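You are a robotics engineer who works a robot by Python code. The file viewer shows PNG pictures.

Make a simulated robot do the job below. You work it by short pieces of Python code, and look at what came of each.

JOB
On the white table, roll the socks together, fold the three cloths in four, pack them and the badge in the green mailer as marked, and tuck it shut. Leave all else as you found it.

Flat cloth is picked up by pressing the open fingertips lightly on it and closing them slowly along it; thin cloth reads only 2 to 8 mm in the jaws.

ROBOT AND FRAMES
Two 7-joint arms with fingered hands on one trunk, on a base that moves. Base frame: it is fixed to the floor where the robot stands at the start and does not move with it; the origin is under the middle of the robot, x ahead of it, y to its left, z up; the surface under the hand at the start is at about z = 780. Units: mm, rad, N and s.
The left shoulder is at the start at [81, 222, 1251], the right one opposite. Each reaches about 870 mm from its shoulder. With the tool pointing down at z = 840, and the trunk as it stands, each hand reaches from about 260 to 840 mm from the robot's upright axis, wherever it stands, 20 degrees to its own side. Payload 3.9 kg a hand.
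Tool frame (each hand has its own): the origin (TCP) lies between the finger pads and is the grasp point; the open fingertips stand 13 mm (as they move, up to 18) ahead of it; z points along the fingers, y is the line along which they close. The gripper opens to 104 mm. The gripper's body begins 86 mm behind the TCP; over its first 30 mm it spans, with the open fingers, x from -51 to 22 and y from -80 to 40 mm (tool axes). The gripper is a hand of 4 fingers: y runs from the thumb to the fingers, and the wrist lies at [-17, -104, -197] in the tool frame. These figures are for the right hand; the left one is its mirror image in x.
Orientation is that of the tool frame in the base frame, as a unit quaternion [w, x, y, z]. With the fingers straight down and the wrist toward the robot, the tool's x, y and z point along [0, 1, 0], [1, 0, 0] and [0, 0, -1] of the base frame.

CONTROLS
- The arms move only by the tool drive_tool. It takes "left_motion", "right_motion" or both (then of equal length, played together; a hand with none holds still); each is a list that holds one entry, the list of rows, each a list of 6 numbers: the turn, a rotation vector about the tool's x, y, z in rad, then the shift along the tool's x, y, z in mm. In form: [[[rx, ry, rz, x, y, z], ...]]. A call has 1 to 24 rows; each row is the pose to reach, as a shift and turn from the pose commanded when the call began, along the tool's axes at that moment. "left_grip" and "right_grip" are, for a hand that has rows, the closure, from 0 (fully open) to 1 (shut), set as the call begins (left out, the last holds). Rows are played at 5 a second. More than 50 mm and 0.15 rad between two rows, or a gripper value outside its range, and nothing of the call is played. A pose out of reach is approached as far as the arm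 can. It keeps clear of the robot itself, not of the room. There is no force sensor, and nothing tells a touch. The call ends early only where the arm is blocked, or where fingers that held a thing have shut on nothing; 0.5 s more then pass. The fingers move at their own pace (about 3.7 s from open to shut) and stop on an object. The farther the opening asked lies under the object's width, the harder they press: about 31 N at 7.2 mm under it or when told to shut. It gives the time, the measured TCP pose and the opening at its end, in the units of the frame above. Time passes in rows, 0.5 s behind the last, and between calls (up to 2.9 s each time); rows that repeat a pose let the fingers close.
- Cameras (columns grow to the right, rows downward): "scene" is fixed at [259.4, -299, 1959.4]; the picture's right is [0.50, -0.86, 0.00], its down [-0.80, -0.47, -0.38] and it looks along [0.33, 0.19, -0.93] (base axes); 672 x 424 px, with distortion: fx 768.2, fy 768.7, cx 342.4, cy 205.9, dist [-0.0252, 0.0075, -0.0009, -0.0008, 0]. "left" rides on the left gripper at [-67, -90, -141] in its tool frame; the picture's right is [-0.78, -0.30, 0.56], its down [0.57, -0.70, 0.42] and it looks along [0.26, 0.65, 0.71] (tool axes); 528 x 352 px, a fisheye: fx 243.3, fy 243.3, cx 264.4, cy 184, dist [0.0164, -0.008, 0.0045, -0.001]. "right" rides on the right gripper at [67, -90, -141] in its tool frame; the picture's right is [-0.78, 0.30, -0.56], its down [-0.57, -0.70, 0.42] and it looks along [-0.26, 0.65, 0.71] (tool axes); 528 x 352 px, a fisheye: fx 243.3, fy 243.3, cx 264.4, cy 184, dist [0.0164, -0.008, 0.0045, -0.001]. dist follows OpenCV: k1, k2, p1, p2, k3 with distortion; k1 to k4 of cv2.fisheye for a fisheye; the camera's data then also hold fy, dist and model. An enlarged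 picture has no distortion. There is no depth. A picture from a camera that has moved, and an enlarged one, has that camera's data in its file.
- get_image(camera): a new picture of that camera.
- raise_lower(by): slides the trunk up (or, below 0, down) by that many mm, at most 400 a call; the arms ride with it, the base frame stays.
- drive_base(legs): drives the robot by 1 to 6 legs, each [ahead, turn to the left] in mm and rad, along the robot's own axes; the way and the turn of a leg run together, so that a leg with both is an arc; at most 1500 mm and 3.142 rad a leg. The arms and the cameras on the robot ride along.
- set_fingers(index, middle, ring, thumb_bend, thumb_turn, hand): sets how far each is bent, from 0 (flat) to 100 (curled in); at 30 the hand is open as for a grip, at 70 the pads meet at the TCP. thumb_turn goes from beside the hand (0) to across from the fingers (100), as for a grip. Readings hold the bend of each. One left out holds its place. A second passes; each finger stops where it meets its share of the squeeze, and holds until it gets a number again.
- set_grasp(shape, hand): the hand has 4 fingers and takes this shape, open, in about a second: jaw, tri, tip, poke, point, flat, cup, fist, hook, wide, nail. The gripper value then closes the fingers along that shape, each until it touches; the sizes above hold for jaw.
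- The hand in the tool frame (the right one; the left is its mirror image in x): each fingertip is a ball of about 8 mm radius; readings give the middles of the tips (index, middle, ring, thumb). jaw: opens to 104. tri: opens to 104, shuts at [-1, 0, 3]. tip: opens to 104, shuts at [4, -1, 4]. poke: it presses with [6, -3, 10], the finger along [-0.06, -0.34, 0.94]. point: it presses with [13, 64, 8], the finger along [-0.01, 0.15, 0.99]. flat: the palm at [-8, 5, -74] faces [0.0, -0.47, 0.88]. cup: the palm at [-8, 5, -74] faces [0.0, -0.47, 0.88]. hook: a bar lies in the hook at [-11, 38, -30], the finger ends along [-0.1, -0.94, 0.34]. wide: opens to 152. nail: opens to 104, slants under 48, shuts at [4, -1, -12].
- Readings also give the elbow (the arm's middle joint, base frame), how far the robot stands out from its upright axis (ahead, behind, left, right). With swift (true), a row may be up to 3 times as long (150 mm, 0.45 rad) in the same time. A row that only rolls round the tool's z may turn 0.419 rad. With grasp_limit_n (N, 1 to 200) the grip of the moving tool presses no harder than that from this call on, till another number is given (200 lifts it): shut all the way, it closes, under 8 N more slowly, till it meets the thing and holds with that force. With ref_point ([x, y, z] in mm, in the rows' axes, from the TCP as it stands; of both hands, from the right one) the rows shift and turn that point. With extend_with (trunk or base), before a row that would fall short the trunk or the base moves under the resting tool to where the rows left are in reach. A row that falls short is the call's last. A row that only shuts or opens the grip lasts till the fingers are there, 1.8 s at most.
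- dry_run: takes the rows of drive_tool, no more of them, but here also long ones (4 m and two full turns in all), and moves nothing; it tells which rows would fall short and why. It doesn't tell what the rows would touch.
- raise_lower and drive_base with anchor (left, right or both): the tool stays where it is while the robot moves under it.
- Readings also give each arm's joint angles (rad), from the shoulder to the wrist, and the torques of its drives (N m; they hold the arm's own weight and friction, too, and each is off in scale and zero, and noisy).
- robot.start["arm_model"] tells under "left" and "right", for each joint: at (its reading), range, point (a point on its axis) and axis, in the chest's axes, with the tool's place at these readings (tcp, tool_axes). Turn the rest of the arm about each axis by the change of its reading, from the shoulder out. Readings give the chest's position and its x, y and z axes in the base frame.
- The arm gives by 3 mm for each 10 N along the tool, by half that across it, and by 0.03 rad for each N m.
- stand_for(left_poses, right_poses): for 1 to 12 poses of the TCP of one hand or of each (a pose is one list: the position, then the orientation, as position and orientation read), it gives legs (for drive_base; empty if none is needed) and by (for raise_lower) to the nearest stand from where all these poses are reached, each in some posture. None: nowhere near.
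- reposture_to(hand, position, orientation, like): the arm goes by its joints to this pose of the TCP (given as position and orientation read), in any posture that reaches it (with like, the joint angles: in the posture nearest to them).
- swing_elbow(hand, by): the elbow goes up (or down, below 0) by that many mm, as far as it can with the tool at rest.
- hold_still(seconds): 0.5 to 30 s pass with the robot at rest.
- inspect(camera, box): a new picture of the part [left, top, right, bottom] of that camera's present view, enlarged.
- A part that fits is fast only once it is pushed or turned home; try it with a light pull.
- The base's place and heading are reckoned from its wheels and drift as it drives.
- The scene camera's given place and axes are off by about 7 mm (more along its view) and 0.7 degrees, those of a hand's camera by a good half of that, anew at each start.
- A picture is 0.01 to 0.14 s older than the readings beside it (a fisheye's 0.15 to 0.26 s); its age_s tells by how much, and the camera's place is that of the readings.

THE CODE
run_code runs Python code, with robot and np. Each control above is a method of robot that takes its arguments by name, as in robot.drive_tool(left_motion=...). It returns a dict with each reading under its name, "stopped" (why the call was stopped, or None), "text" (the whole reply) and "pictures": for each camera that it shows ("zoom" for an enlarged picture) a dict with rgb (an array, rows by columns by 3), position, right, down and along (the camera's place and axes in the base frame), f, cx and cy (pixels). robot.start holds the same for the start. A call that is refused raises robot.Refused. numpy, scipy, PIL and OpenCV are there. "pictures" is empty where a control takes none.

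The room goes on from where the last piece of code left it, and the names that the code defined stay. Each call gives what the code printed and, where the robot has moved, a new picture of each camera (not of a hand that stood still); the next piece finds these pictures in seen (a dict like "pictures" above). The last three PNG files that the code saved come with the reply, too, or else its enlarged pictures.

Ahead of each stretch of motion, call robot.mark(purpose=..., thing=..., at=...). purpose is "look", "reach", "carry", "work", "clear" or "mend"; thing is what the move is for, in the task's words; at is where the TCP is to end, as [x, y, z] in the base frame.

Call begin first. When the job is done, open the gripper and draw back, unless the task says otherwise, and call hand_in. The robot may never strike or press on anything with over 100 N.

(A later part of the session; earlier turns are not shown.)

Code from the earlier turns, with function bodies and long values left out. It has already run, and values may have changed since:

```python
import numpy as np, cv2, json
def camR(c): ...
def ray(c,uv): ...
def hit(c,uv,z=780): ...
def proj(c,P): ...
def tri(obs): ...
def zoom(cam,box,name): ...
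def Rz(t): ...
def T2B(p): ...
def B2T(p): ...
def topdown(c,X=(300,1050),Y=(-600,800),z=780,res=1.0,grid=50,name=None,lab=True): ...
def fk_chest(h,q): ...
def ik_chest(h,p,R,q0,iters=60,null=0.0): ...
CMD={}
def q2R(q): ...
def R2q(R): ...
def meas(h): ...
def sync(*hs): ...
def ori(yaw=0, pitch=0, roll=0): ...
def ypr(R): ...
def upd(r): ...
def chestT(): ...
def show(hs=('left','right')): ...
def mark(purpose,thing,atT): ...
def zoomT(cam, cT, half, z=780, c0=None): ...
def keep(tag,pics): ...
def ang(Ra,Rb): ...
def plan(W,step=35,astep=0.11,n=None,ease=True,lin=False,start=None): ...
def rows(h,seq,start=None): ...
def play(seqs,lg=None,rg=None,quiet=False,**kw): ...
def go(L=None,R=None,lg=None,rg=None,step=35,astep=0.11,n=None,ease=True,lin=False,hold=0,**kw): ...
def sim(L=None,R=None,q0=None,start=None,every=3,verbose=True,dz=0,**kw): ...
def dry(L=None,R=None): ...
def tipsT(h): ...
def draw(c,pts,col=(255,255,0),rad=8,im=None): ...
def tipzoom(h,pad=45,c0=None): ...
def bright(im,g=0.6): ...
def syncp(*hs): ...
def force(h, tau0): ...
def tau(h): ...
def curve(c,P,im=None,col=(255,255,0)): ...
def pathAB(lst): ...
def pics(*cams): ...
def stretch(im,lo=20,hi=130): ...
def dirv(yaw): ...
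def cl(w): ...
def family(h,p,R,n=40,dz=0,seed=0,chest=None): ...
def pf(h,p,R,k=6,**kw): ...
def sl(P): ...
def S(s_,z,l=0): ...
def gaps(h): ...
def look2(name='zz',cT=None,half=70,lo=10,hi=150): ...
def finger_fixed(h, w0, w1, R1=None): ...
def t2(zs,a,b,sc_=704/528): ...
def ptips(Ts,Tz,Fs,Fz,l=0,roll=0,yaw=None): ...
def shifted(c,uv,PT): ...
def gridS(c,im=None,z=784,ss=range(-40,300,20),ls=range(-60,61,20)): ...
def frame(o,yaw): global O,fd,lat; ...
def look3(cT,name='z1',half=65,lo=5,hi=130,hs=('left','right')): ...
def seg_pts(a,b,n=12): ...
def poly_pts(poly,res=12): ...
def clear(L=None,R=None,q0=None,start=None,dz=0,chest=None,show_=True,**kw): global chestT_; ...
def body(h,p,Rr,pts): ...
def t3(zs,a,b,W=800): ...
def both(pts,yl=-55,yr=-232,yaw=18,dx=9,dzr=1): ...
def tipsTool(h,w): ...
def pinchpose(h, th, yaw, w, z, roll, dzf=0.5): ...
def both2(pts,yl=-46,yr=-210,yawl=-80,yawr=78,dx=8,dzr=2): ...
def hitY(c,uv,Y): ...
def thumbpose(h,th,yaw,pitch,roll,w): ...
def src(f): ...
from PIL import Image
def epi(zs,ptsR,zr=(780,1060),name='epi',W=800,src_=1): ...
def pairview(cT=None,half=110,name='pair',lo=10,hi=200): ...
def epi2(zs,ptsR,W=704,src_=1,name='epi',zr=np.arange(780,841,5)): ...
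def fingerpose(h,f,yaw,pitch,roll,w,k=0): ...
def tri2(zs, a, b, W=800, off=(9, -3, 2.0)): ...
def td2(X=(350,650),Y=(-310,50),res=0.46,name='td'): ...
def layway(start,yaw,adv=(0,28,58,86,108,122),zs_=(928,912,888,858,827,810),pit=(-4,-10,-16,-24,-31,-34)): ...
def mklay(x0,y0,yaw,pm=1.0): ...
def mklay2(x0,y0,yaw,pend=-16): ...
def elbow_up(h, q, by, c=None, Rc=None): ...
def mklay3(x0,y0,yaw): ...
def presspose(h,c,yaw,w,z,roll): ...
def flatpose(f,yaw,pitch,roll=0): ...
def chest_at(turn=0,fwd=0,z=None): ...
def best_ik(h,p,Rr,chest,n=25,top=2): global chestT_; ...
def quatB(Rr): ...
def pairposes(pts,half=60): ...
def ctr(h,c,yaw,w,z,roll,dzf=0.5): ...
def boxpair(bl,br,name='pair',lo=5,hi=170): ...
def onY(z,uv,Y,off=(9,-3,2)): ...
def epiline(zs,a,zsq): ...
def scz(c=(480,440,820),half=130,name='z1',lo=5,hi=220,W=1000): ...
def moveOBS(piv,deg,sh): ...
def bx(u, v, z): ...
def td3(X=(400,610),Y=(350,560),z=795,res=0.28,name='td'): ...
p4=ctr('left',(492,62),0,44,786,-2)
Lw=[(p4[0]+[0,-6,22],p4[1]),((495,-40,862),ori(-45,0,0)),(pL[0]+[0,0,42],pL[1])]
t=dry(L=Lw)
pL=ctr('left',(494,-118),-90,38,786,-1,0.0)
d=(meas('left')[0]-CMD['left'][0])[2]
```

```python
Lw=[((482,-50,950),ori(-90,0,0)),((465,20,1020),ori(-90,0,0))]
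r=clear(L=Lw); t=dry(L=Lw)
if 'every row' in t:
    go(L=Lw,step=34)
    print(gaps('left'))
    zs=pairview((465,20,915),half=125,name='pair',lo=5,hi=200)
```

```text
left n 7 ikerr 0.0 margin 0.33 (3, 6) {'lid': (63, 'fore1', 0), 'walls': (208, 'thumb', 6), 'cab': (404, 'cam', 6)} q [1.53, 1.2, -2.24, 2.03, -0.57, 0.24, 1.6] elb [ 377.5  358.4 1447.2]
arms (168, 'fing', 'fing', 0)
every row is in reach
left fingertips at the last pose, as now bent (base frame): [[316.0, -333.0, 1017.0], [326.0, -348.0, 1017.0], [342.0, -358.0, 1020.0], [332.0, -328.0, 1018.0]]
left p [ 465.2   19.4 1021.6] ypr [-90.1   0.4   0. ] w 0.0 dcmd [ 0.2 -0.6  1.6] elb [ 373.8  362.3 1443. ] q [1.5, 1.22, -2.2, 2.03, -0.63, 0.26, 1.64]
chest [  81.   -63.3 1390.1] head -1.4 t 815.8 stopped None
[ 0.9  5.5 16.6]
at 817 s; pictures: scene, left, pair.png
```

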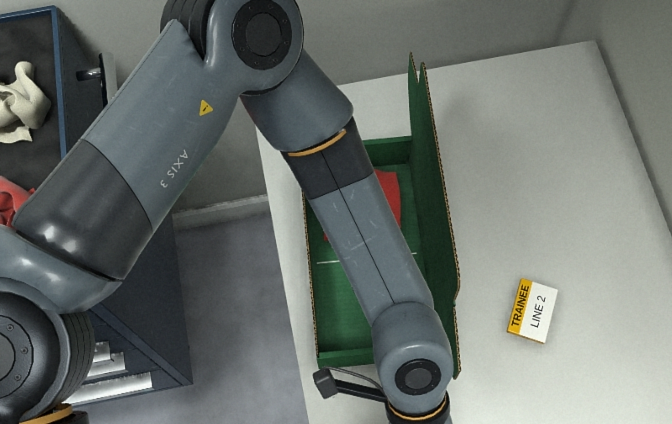

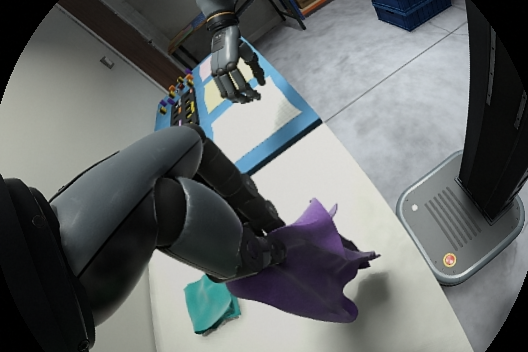

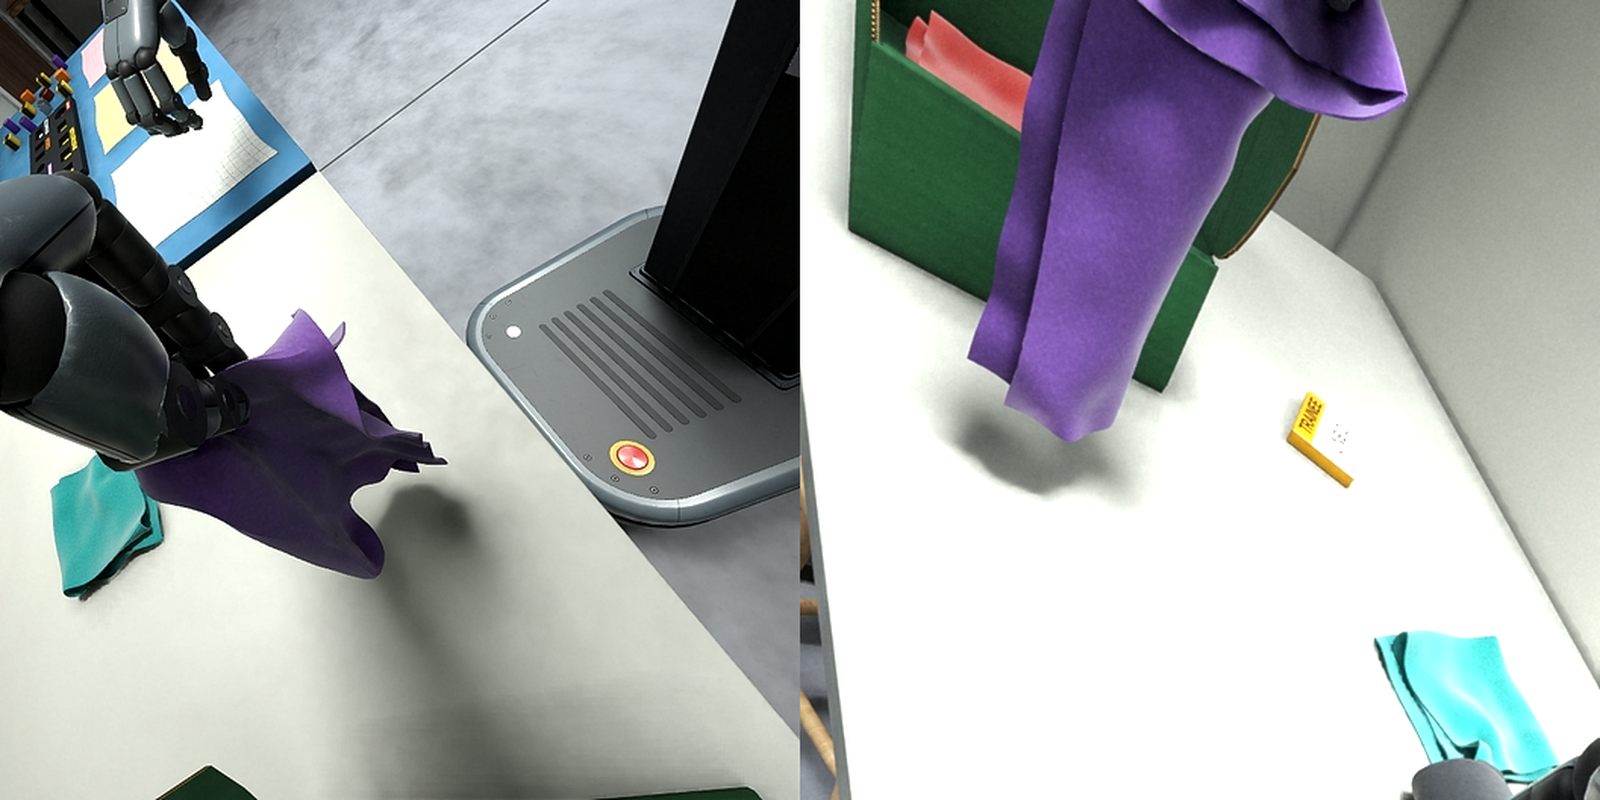

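```python
import inspect as _i
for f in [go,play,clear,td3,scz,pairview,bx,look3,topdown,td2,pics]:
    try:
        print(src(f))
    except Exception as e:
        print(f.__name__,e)
show()
```

```text
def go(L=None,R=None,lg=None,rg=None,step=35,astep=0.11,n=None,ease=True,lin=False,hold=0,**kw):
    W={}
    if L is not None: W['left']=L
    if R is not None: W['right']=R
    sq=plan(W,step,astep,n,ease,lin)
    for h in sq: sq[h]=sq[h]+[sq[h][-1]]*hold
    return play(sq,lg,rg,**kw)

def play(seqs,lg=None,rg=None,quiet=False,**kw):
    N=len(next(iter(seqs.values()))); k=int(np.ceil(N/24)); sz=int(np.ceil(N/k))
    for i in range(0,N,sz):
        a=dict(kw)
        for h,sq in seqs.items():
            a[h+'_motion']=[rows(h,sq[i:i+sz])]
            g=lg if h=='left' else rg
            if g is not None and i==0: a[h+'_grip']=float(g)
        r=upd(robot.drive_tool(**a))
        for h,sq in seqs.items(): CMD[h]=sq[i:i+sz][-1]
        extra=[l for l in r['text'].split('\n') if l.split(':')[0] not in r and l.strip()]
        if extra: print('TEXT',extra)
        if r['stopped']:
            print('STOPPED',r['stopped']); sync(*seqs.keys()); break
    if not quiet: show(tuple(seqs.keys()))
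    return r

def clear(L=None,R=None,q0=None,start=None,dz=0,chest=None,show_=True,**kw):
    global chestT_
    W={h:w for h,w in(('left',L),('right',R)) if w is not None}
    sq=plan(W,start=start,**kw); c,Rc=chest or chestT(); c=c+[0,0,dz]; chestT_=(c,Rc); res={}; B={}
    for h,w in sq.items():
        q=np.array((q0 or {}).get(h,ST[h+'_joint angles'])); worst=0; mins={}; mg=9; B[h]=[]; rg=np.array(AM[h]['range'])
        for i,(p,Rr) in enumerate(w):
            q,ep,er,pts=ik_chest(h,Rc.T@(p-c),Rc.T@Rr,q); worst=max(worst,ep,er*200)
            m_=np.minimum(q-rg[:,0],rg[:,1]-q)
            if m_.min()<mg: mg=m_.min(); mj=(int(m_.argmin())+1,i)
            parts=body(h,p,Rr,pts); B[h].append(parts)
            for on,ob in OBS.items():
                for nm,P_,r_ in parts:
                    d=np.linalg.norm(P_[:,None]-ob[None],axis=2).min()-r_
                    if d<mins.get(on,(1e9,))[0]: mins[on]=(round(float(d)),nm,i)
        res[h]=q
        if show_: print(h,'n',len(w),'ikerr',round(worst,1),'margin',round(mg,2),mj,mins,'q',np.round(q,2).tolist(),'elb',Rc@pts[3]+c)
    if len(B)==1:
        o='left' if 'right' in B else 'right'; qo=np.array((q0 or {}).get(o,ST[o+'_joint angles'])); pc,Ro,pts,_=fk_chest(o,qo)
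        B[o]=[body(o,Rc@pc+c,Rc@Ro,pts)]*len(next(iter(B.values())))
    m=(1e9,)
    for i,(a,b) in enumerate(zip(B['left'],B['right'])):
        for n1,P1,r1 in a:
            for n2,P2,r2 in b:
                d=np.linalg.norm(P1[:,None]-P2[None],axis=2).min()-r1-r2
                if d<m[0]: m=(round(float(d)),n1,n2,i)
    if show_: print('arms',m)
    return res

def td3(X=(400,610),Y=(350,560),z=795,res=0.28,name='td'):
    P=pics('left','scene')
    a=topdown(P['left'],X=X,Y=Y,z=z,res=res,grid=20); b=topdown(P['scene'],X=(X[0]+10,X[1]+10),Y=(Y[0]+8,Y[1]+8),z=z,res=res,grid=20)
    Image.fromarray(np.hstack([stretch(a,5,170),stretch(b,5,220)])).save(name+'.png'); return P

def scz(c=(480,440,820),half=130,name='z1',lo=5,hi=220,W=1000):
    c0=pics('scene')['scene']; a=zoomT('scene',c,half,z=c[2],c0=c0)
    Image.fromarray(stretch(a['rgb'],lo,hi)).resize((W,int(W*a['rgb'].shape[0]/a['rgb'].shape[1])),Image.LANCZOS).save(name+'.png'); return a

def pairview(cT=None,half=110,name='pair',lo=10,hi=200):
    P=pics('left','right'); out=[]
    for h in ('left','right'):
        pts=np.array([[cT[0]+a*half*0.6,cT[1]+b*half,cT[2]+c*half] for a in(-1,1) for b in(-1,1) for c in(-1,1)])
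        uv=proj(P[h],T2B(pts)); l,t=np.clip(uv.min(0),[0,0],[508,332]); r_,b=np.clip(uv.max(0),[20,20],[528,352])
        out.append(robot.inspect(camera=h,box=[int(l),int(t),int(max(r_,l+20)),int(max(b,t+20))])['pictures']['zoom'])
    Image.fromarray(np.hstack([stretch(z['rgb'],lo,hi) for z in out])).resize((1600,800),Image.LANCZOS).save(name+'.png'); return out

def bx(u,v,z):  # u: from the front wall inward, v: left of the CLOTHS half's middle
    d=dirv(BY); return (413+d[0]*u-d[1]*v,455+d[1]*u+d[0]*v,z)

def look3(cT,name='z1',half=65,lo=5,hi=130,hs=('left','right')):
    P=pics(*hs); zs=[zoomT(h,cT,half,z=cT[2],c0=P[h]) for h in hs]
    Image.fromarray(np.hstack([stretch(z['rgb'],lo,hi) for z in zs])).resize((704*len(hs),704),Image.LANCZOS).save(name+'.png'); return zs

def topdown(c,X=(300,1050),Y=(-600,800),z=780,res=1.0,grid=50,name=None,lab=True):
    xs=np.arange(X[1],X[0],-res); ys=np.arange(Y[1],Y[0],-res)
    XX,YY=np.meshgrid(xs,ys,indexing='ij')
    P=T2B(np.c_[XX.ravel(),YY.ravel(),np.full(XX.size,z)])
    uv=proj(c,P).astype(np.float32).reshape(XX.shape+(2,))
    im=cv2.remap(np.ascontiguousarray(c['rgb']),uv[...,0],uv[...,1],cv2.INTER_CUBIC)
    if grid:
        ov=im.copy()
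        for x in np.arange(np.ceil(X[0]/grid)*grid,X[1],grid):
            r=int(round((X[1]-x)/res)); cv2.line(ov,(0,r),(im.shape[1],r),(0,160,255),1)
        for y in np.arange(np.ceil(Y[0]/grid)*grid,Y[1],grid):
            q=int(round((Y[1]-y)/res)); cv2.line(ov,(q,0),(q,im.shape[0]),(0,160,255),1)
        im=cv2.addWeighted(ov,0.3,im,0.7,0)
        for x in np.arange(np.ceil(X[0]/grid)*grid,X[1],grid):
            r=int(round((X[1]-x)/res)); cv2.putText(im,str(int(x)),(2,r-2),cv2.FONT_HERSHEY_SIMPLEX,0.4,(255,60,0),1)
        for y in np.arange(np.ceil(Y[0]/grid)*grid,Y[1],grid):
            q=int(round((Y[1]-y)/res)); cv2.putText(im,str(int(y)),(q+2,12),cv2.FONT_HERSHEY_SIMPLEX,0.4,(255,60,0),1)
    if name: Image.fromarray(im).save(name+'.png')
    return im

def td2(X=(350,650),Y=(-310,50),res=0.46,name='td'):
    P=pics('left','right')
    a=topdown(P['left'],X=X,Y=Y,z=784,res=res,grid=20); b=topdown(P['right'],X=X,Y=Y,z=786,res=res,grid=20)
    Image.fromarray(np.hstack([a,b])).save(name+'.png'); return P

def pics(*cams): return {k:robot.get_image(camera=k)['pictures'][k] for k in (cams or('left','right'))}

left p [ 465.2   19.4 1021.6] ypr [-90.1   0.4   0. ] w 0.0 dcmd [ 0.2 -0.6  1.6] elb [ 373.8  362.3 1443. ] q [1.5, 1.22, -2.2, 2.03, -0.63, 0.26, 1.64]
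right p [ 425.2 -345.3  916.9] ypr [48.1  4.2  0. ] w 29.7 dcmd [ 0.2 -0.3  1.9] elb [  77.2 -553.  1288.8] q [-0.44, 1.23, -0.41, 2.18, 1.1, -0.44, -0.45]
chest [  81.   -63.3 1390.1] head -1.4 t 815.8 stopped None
at 817 s; pictures: none, as the robot has not moved
```

```python
P=pics('scene','right','left')
Image.fromarray(P['scene']['rgb']).resize((1344,848),Image.LANCZOS).save('s.png')
zr=zoomT('right',(465,19,915),150,z=915,c0=P['right'])
Image.fromarray(stretch(zr['rgb'],5,200)).resize((900,int(900*zr['rgb'].shape[0]/zr['rgb'].shape[1])),Image.LANCZOS).save('z1.png')
Image.fromarray(np.hstack([P['left']['rgb'],P['right']['rgb']])).resize((1584,528)).save('z2.png')
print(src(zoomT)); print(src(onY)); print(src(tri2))
```

```text
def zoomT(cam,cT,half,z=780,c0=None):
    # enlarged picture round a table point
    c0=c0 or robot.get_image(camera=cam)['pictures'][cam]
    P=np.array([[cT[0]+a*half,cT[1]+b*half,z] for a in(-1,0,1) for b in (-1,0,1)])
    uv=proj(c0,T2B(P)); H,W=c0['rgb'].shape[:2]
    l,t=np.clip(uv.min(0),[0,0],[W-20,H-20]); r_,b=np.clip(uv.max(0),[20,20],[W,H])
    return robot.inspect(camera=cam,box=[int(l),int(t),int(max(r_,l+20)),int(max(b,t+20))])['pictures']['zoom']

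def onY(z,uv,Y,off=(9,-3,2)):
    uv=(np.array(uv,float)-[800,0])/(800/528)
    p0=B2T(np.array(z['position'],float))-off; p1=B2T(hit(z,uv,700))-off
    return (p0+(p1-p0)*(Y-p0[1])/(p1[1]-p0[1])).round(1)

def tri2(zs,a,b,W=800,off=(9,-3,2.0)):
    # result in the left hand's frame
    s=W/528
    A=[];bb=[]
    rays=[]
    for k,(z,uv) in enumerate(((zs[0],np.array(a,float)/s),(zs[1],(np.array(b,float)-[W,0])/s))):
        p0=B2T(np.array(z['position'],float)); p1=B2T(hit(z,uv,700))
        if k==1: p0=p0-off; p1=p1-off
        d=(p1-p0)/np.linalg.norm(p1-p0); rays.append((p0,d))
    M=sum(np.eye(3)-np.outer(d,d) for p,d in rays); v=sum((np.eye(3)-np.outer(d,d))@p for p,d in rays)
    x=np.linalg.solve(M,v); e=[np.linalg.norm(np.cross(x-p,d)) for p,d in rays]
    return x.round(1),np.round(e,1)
at 818 s; pictures: s.png, z1.png, z2.png
```

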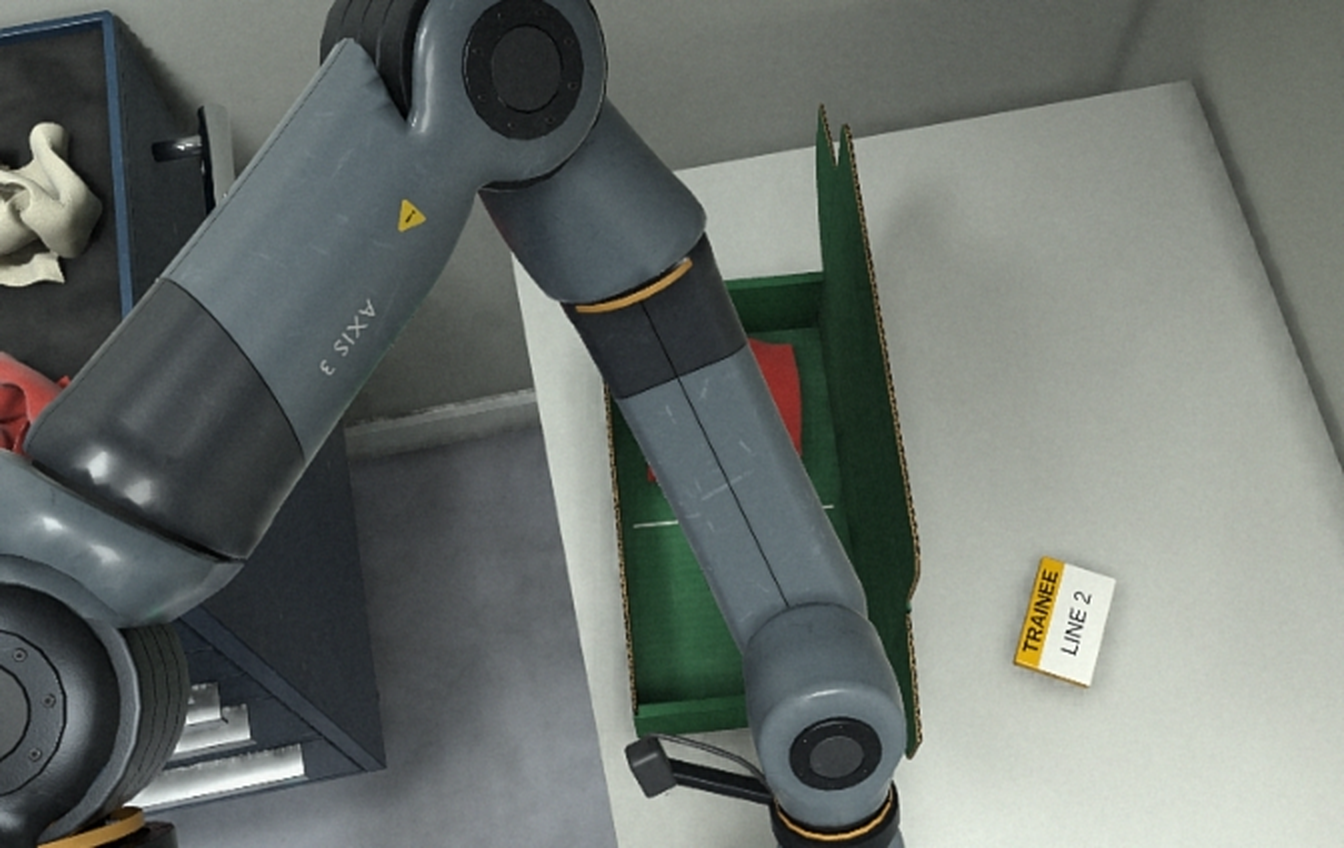

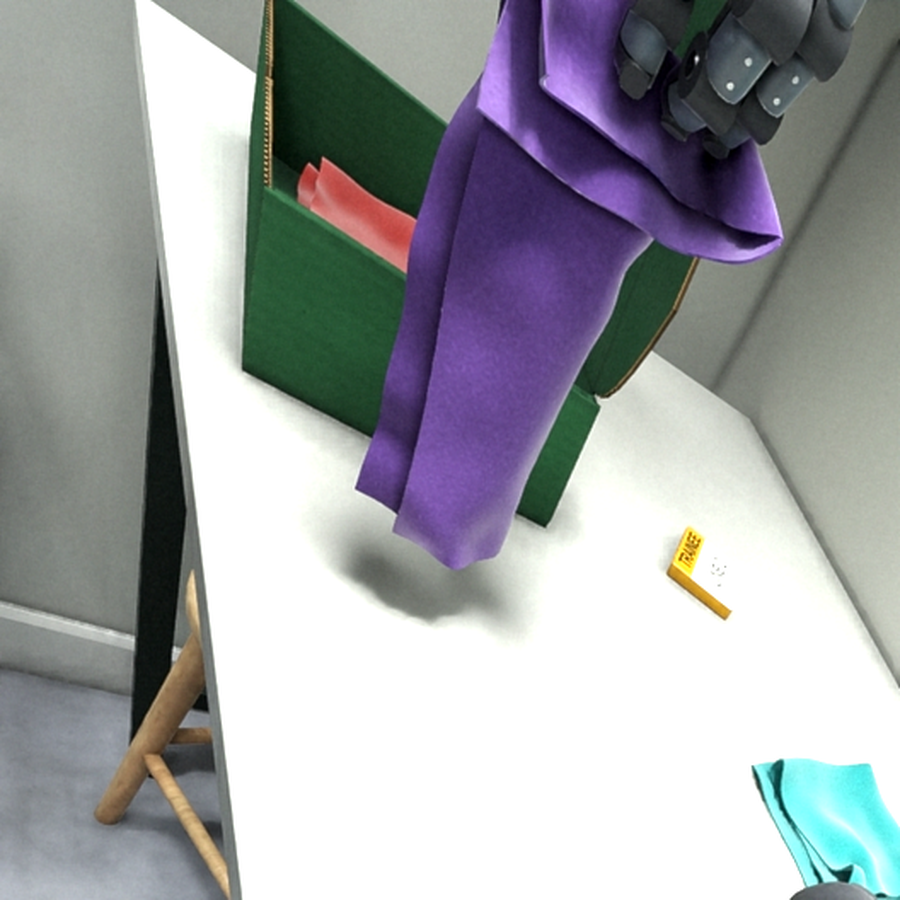

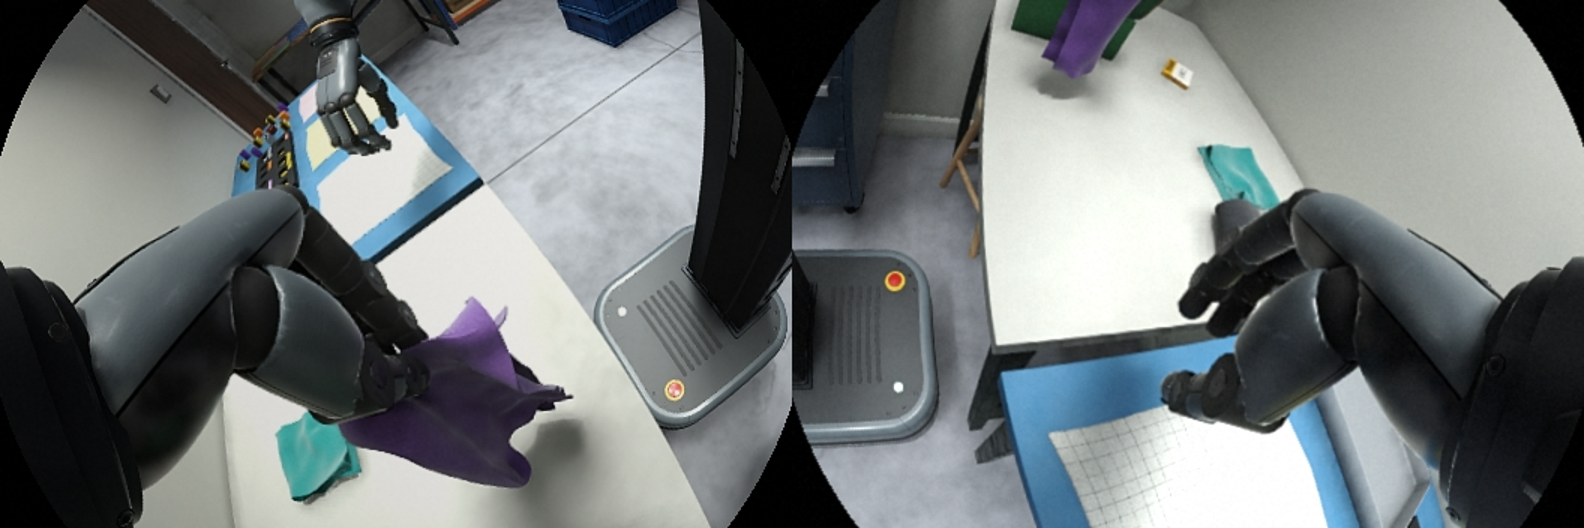

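```python
zs=pairview((465,19,850),half=75,lo=5,hi=170)
```

```text
at 818 s; pictures: pair.png
```

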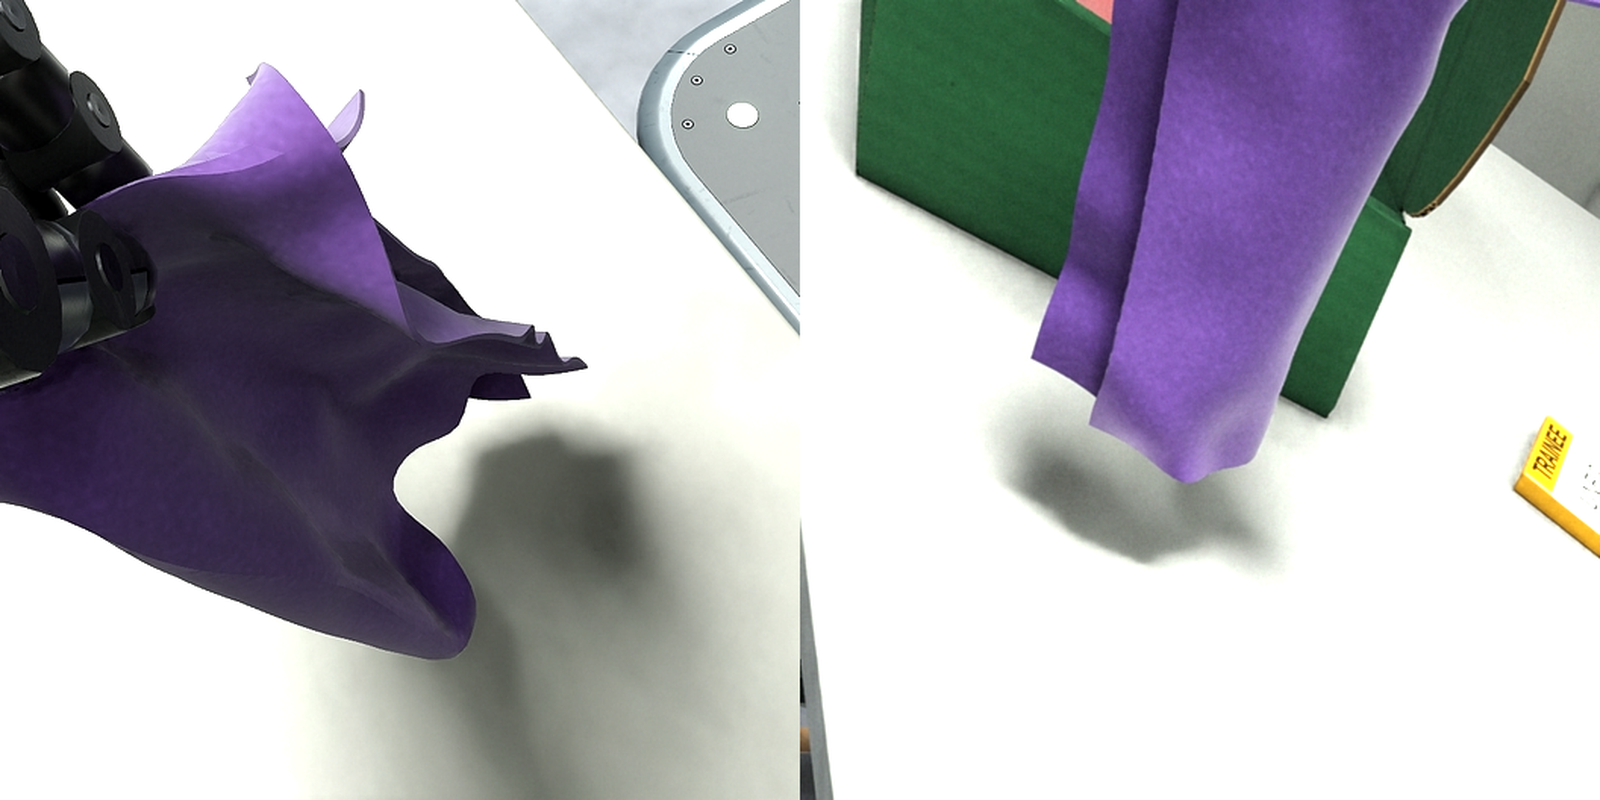

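```python
print(tri2(zs,(586,366),(1032,357)), tri2(zs,(530,397),(1090,424)))
print(tri2(zs,(450,650),(1252,462)), tri2(zs,(400,490),(1185,483)))
for uv in[(1185,483),(1252,462)]:
    for Y in (0,20,40,60): print(uv,Y,onY(zs[1],uv,Y))
for uv in [(450,655),(395,490),(470,600)]:
    print(uv,[B2T(hit(zs[0],np.array(uv)/(800/528),z)).round(0) for z in (820,860,900)])
```

```text
(array([413.7,  44.9, 828.9]), array([0.3, 0.3])) (array([433.6,  43.1, 817.2]), array([0.2, 0.2]))
(array([501.4,  89.7, 801.3]), array([4.1, 4.1])) (array([478.3,  50.1, 807.7]), array([8.4, 8.4]))
(1185, 483) 0 [449.4   0.  835.1]
(1185, 483) 20 [457.5  20.  823.7]
(1185, 483) 40 [465.6  40.  812.2]
(1185, 483) 60 [473.6  60.  800.8]
(1252, 462) 0 [465.5   0.  849.6]
(1252, 462) 20 [474.5  20.  838.9]
(1252, 462) 40 [483.4  40.  828.3]
(1252, 462) 60 [492.4  60.  817.6]
(450, 655) [array([493.,  93., 820.]), array([482.,  95., 860.]), array([471.,  97., 900.])]
(395, 490) [array([485.,  49., 820.]), array([475.,  56., 860.]), array([465.,  64., 900.])]
(470, 600) [array([480.,  83., 820.]), array([470.,  86., 860.]), array([461.,  89., 900.])]
at 818 s; pictures: none, as the robot has not moved
```

```python
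path1=[((460,100,1000),ori(-94,0,0)),((458,190,972),ori(-97,0,0)),((464,270,958),ori(-97,0,0)),((476,345,955),ori(-96,0,0)),((484,400,962),ori(-96,0,0))]
res=clear(L=path1)
path2=[((487,430,970),ori(-95,0,0)),((490,470,925),ori(-95,0,0)),((492,505,875),ori(-95,0,0))]
res2=clear(L=path1+path2)
path3=[((490,485,848),ori(-95,-8,0)),((487,445,822),ori(-95,-16,0))]
res3=clear(L=path1+path2+path3)
print(dry(L=path1))
```

```text
left n 13 ikerr 0.0 margin 0.37 (3, 0) {'lid': (11, 'wrist', 12), 'walls': (89, 'fing', 6), 'cab': (282, 'cam', 7)} q [0.99, 1.52, -2.03, 1.25, -0.26, 1.08, 0.62] elb [ 276.7  426.5 1401.4]
arms (304, 'fing', 'fing', 0)
left n 17 ikerr 21.3 margin 0.03 (3, 15) {'lid': (11, 'wrist', 11), 'walls': (4, 'thumb', 16), 'cab': (267, 'cam', 16)} q [0.74, 1.0, -2.54, 0.36, 0.51, 1.48, 0.29] elb [ 313.3  373.5 1266.1]
arms (305, 'fing', 'fing', 0)
left n 20 ikerr 18.0 margin 0.03 (3, 16) {'lid': (11, 'wrist', 11), 'walls': (2, 'thumb', 16), 'cab': (250, 'cam', 19)} q [0.98, 1.11, -2.47, 0.98, 0.23, 0.77, 0.36] elb [ 341.9  380.2 1326.5]
arms (305, 'fing', 'fing', 0)
every row is in reach
left fingertips at the last pose, as now bent (base frame): [[614.0, -95.0, 958.0], [622.0, -112.0, 958.0], [637.0, -123.0, 961.0], [630.0, -92.0, 959.0]]
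every row is in reach
left fingertips at the last pose, as now bent (base frame): [[614.0, -95.0, 958.0], [622.0, -112.0, 958.0], [637.0, -123.0, 961.0], [630.0, -92.0, 959.0]]
at 818 s; pictures: scene
```

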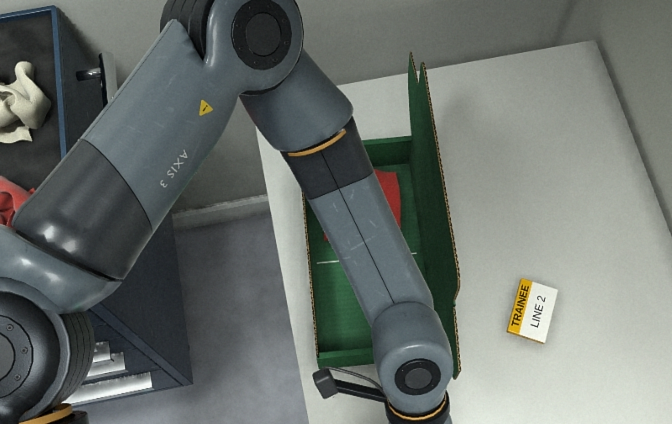

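```python
path1=[((460,100,1000),ori(-92,0,2)),((458,190,972),ori(-94,0,4)),((464,270,958),ori(-94,0,5)),((476,345,955),ori(-94,-2,5)),((484,400,962),ori(-94,-4,5))]
path2=[((487,430,968),ori(-94,-5,5)),((490,470,925),ori(-94,-9,5)),((492,505,875),ori(-94,-13,4))]
path3=[((490,485,848),ori(-94,-15,2)),((487,445,822),ori(-94,-17,0))]
res=clear(L=path1)
res2=clear(L=path1+path2)
res3=clear(L=path1+path2+path3)
for pp in path1+path2+path3:
    pass
```

```text
left n 13 ikerr 0.0 margin 0.37 (3, 0) {'lid': (26, 'wrist', 12), 'walls': (89, 'fing', 6), 'cab': (265, 'cam', 7)} q [0.96, 1.61, -1.97, 1.39, -0.29, 0.92, 0.6] elb [ 255.6  433.2 1414.4]
arms (304, 'fing', 'fing', 0)
left n 17 ikerr 0.0 margin 0.37 (3, 0) {'lid': (25, 'wrist', 3), 'walls': (6, 'thumb', 16), 'cab': (259, 'cam', 16)} q [0.76, 1.28, -2.0, 0.8, -0.11, 1.01, 0.41] elb [ 293.9  409.6 1325.5]
arms (305, 'fing', 'fing', 0)
left n 19 ikerr 0.1 margin 0.37 (3, 0) {'lid': (19, 'wrist', 18), 'walls': (10, 'thumb', 15), 'cab': (249, 'cam', 18)} q [0.79, 1.19, -2.05, 0.92, -0.19, 0.79, 0.57] elb [ 310.4  396.4 1311.7]
arms (305, 'fing', 'fing', 0)
at 818 s; pictures: none, as the robot has not moved
```

```python
mark('carry','purple cloth',(482,390,955))
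path1=[((460,100,1000),ori(-92,0,2)),((458,190,970),ori(-94,0,4)),((464,270,954),ori(-94,0,5)),((474,335,950),ori(-94,-2,5)),((482,390,953),ori(-94,-4,5))]
go(L=path1,step=26)
print(gaps('left'))
P=pics('left','right','scene')
a=zoomT('left',(480,330,800),120,z=800,c0=P['left']); b=zoomT('right',(480,300,880),140,z=880,c0=P['right']); c=zoomT('scene',(490,300,800),140,z=800,c0=P['scene'])
Image.fromarray(np.hstack([cv2.resize(stretch(z['rgb'],5,190),(640,640)) for z in (a,b,c)])).save('z1.png')
```

```text
left p [482.8 389.4 952.7] ypr [-94.2  -3.9   5. ] w 0.0 dcmd [ 0.8 -0.6 -0.3] elb [ 257.5  433.1 1409. ] q [0.91, 1.59, -1.93, 1.4, -0.3, 0.89, 0.6]
chest [  81.   -63.2 1393.1] head -1.4 t 821.9 stopped None
[ 0.9  5.5 16.6]
at 822 s; pictures: scene, left, z1.png
```

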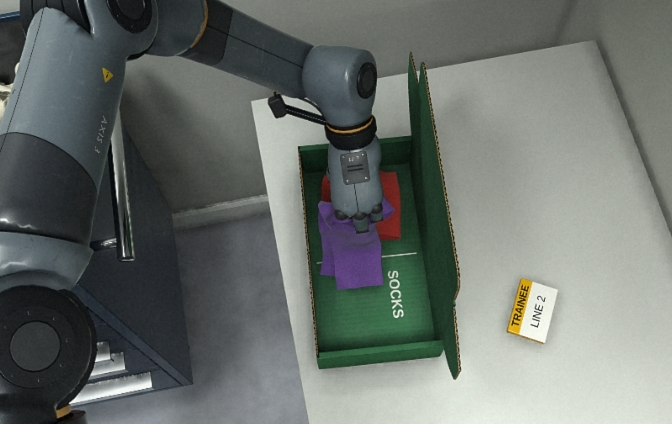

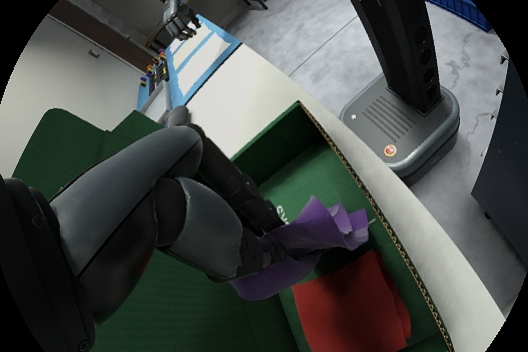

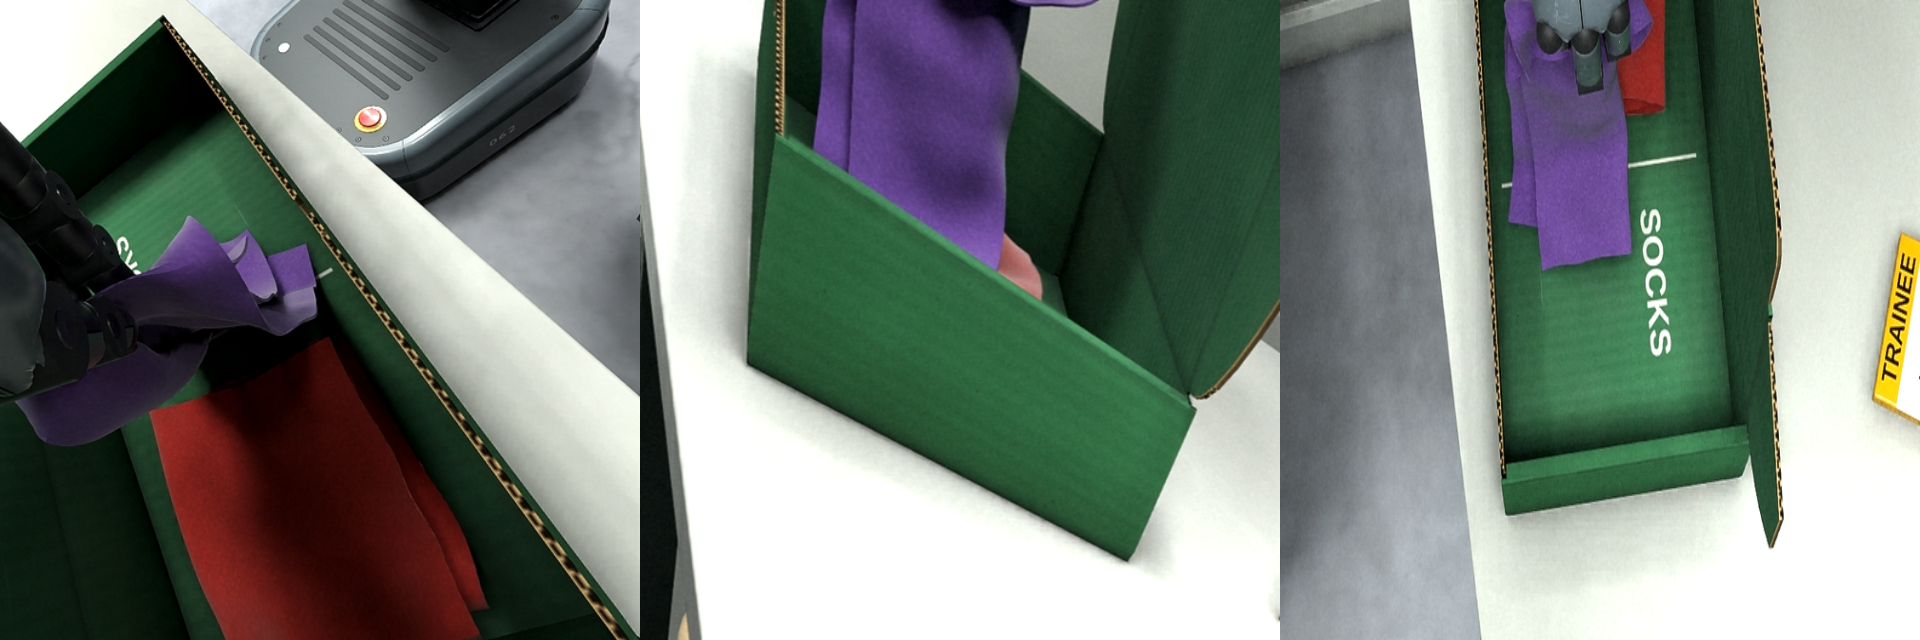

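```python
a=scz((490,365,800),90,name='z1',lo=5,hi=200)
topdown(a,X=(390,610),Y=(260,480),z=790,res=0.25,grid=20,name='td')
zl=zoomT('left',(490,400,830),75,z=850)
Image.fromarray(stretch(zl['rgb'],0,90)).resize((900,900),Image.LANCZOS).save('z2.png')
```

```text
at 822 s; pictures: z1.png, td.png, z2.png
```

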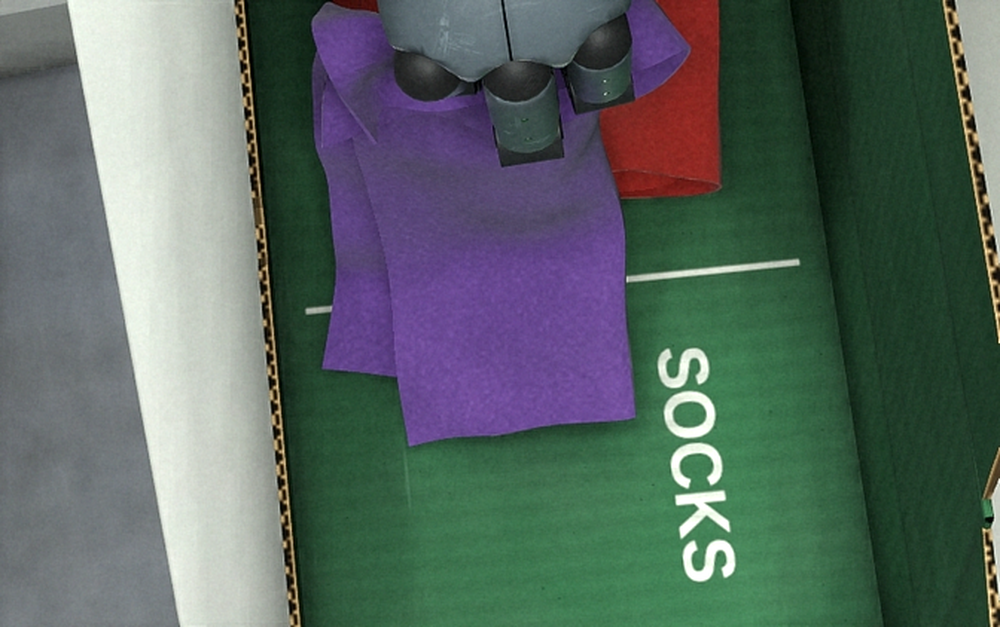

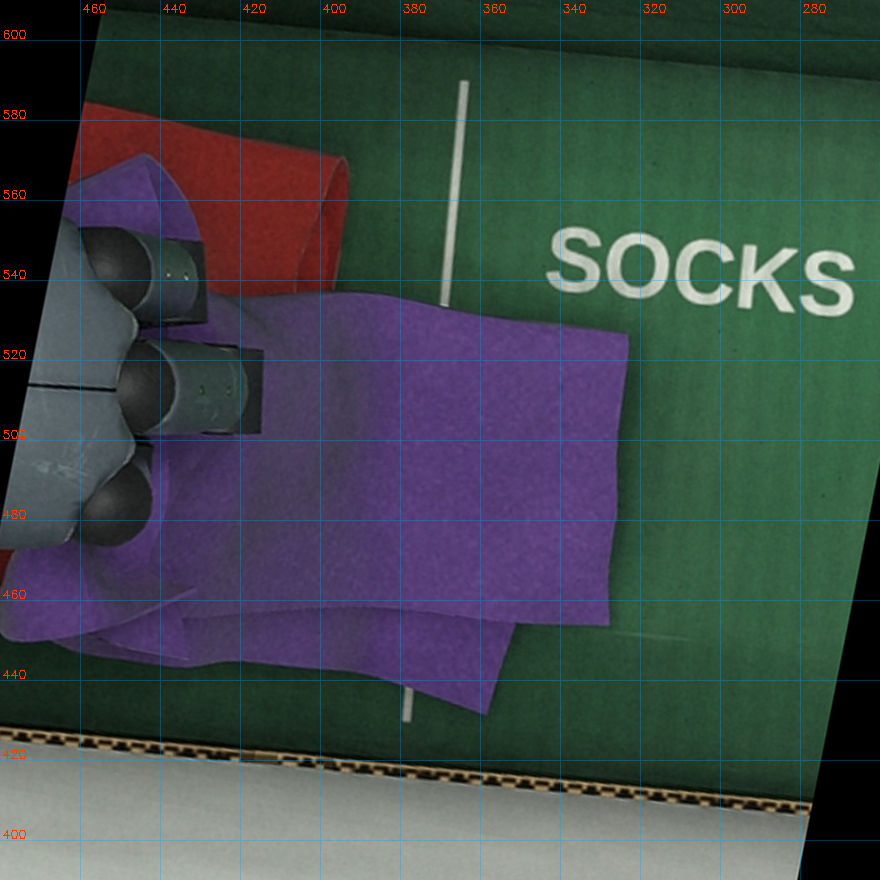

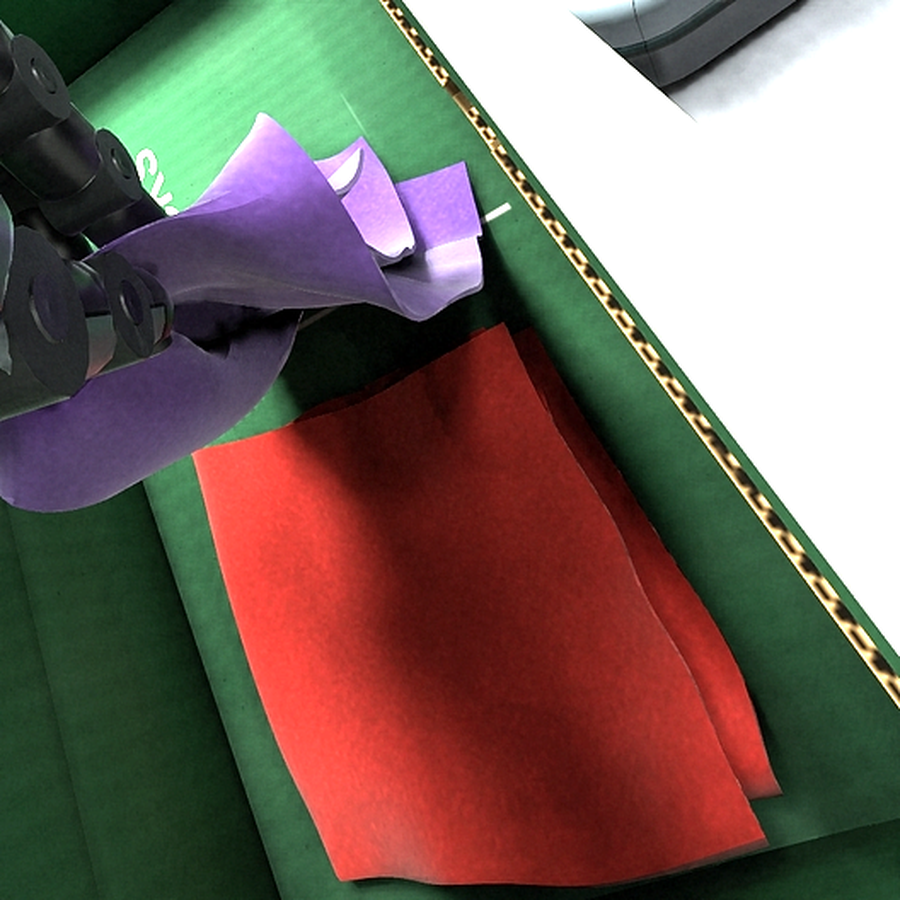

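```python
pA=[((490,375,985),ori(-94,-2,5)),((515,320,1008),ori(-94,0,7))]
pB=[((510,322,985),ori(-94,0,7)),((490,340,972),ori(-94,0,6)),((470,362,960),ori(-94,-2,5))]
clear(L=pA); clear(L=pA+pB)
for X in (520,530):
  for r in (5,10,15):
    print(X,r,end=' '); clear(L=[((490,375,985),ori(-94,-2,5)),((X,320,1008),ori(-94,0,r)),((X-5,322,985),ori(-94,0,r))])
```

```text
left n 4 ikerr 0.0 margin 0.64 (3, 0) {'lid': (2, 'palm', 3), 'walls': (116, 'fing', 0), 'cab': (291, 'cam', 0)} q [1.03, 1.65, -1.89, 1.57, -0.37, 0.87, 0.78] elb [ 254.1  432.5 1431.8]
arms (496, 'upper', 'upper', 3)
left n 7 ikerr 0.3 margin 0.64 (3, 6) {'lid': (4, 'palm', 3), 'walls': (99, 'fing', 6), 'cab': (272, 'cam', 6)} q [0.91, 1.64, -1.92, 1.51, -0.31, 0.85, 0.63] elb [ 247.3  435.6 1419.3]
arms (496, 'upper', 'upper', 4)
520 5 left n 5 ikerr 0.2 margin 0.64 (3, 0) {'lid': (-9, 'wrist', 4), 'walls': (115, 'fing', 0), 'cab': (291, 'cam', 0)} q [1.01, 1.58, -1.9, 1.5, -0.35, 0.88, 0.77] elb [ 268.3  429.2 1417.4]
arms (496, 'upper', 'upper', 4)
520 10 left n 5 ikerr 0.0 margin 0.64 (3, 0) {'lid': (2, 'fing', 3), 'walls': (115, 'fing', 0), 'cab': (291, 'cam', 0)} q [0.97, 1.62, -1.88, 1.57, -0.29, 0.8, 0.65] elb [ 255.7  433.  1421.8]
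arms (496, 'upper', 'upper', 4)
520 15 left n 5 ikerr 0.0 margin 0.64 (3, 0) {'lid': (1, 'fing', 3), 'walls': (115, 'fing', 0), 'cab': (291, 'cam', 0)} q [0.92, 1.66, -1.86, 1.63, -0.21, 0.73, 0.52] elb [ 244.   435.9 1425.4]
arms (496, 'upper', 'upper', 2)
530 5 left n 5 ikerr 0.3 margin 0.64 (3, 0) {'lid': (-18, 'wrist', 4), 'walls': (114, 'fing', 4), 'cab': (291, 'cam', 0)} q [1.01, 1.55, -1.9, 1.46, -0.34, 0.89, 0.78] elb [ 274.9  427.  1413.7]
arms (495, 'upper', 'upper', 3)
530 10 left n 5 ikerr 0.0 margin 0.64 (3, 0) {'lid': (-8, 'palm', 3), 'walls': (115, 'fing', 0), 'cab': (291, 'cam', 0)} q [0.97, 1.6, -1.88, 1.53, -0.29, 0.82, 0.67] elb [ 262.1  431.2 1418. ]
arms (496, 'upper', 'upper', 4)
530 15 left n 5 ikerr 0.0 margin 0.64 (3, 0) {'lid': (-7, 'fing', 3), 'walls': (115, 'fing', 0), 'cab': (291, 'cam', 0)} q [0.93, 1.64, -1.85, 1.6, -0.21, 0.74, 0.54] elb [ 250.2  434.6 1421.6]
arms (496, 'upper', 'upper', 2)
at 822 s; pictures: none, as the robot has not moved
```

```python
mark('mend','purple cloth',(503,325,1012))
pA=[((488,368,982),ori(-94,-2,5)),((503,325,1012),ori(-94,0,7))]
clear(L=pA)
go(L=pA,step=22)
a=scz((500,345,830),90,name='z1',lo=5,hi=200)
zs=pairview((500,345,850),half=75,lo=5,hi=150)
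```

```text
left n 4 ikerr 0.3 margin 0.64 (3, 0) {'lid': (14, 'palm', 3), 'walls': (111, 'fing', 0), 'cab': (288, 'cam', 0)} q [1.03, 1.69, -1.89, 1.61, -0.37, 0.87, 0.76] elb [ 243.7  434.6 1438. ]
arms (496, 'upper', 'upper', 3)
left p [ 504.4  324.  1012.5] ypr [-93.9   0.1   7. ] w 0.0 dcmd [ 1.4 -1.   0.5] elb [ 243.9  434.4 1437.1] q [1.01, 1.69, -1.87, 1.61, -0.38, 0.87, 0.77]
chest [  81.2  -63.5 1393. ] head -1.4 t 823.5 stopped None
at 825 s; pictures: scene, left, z1.png, pair.png
```

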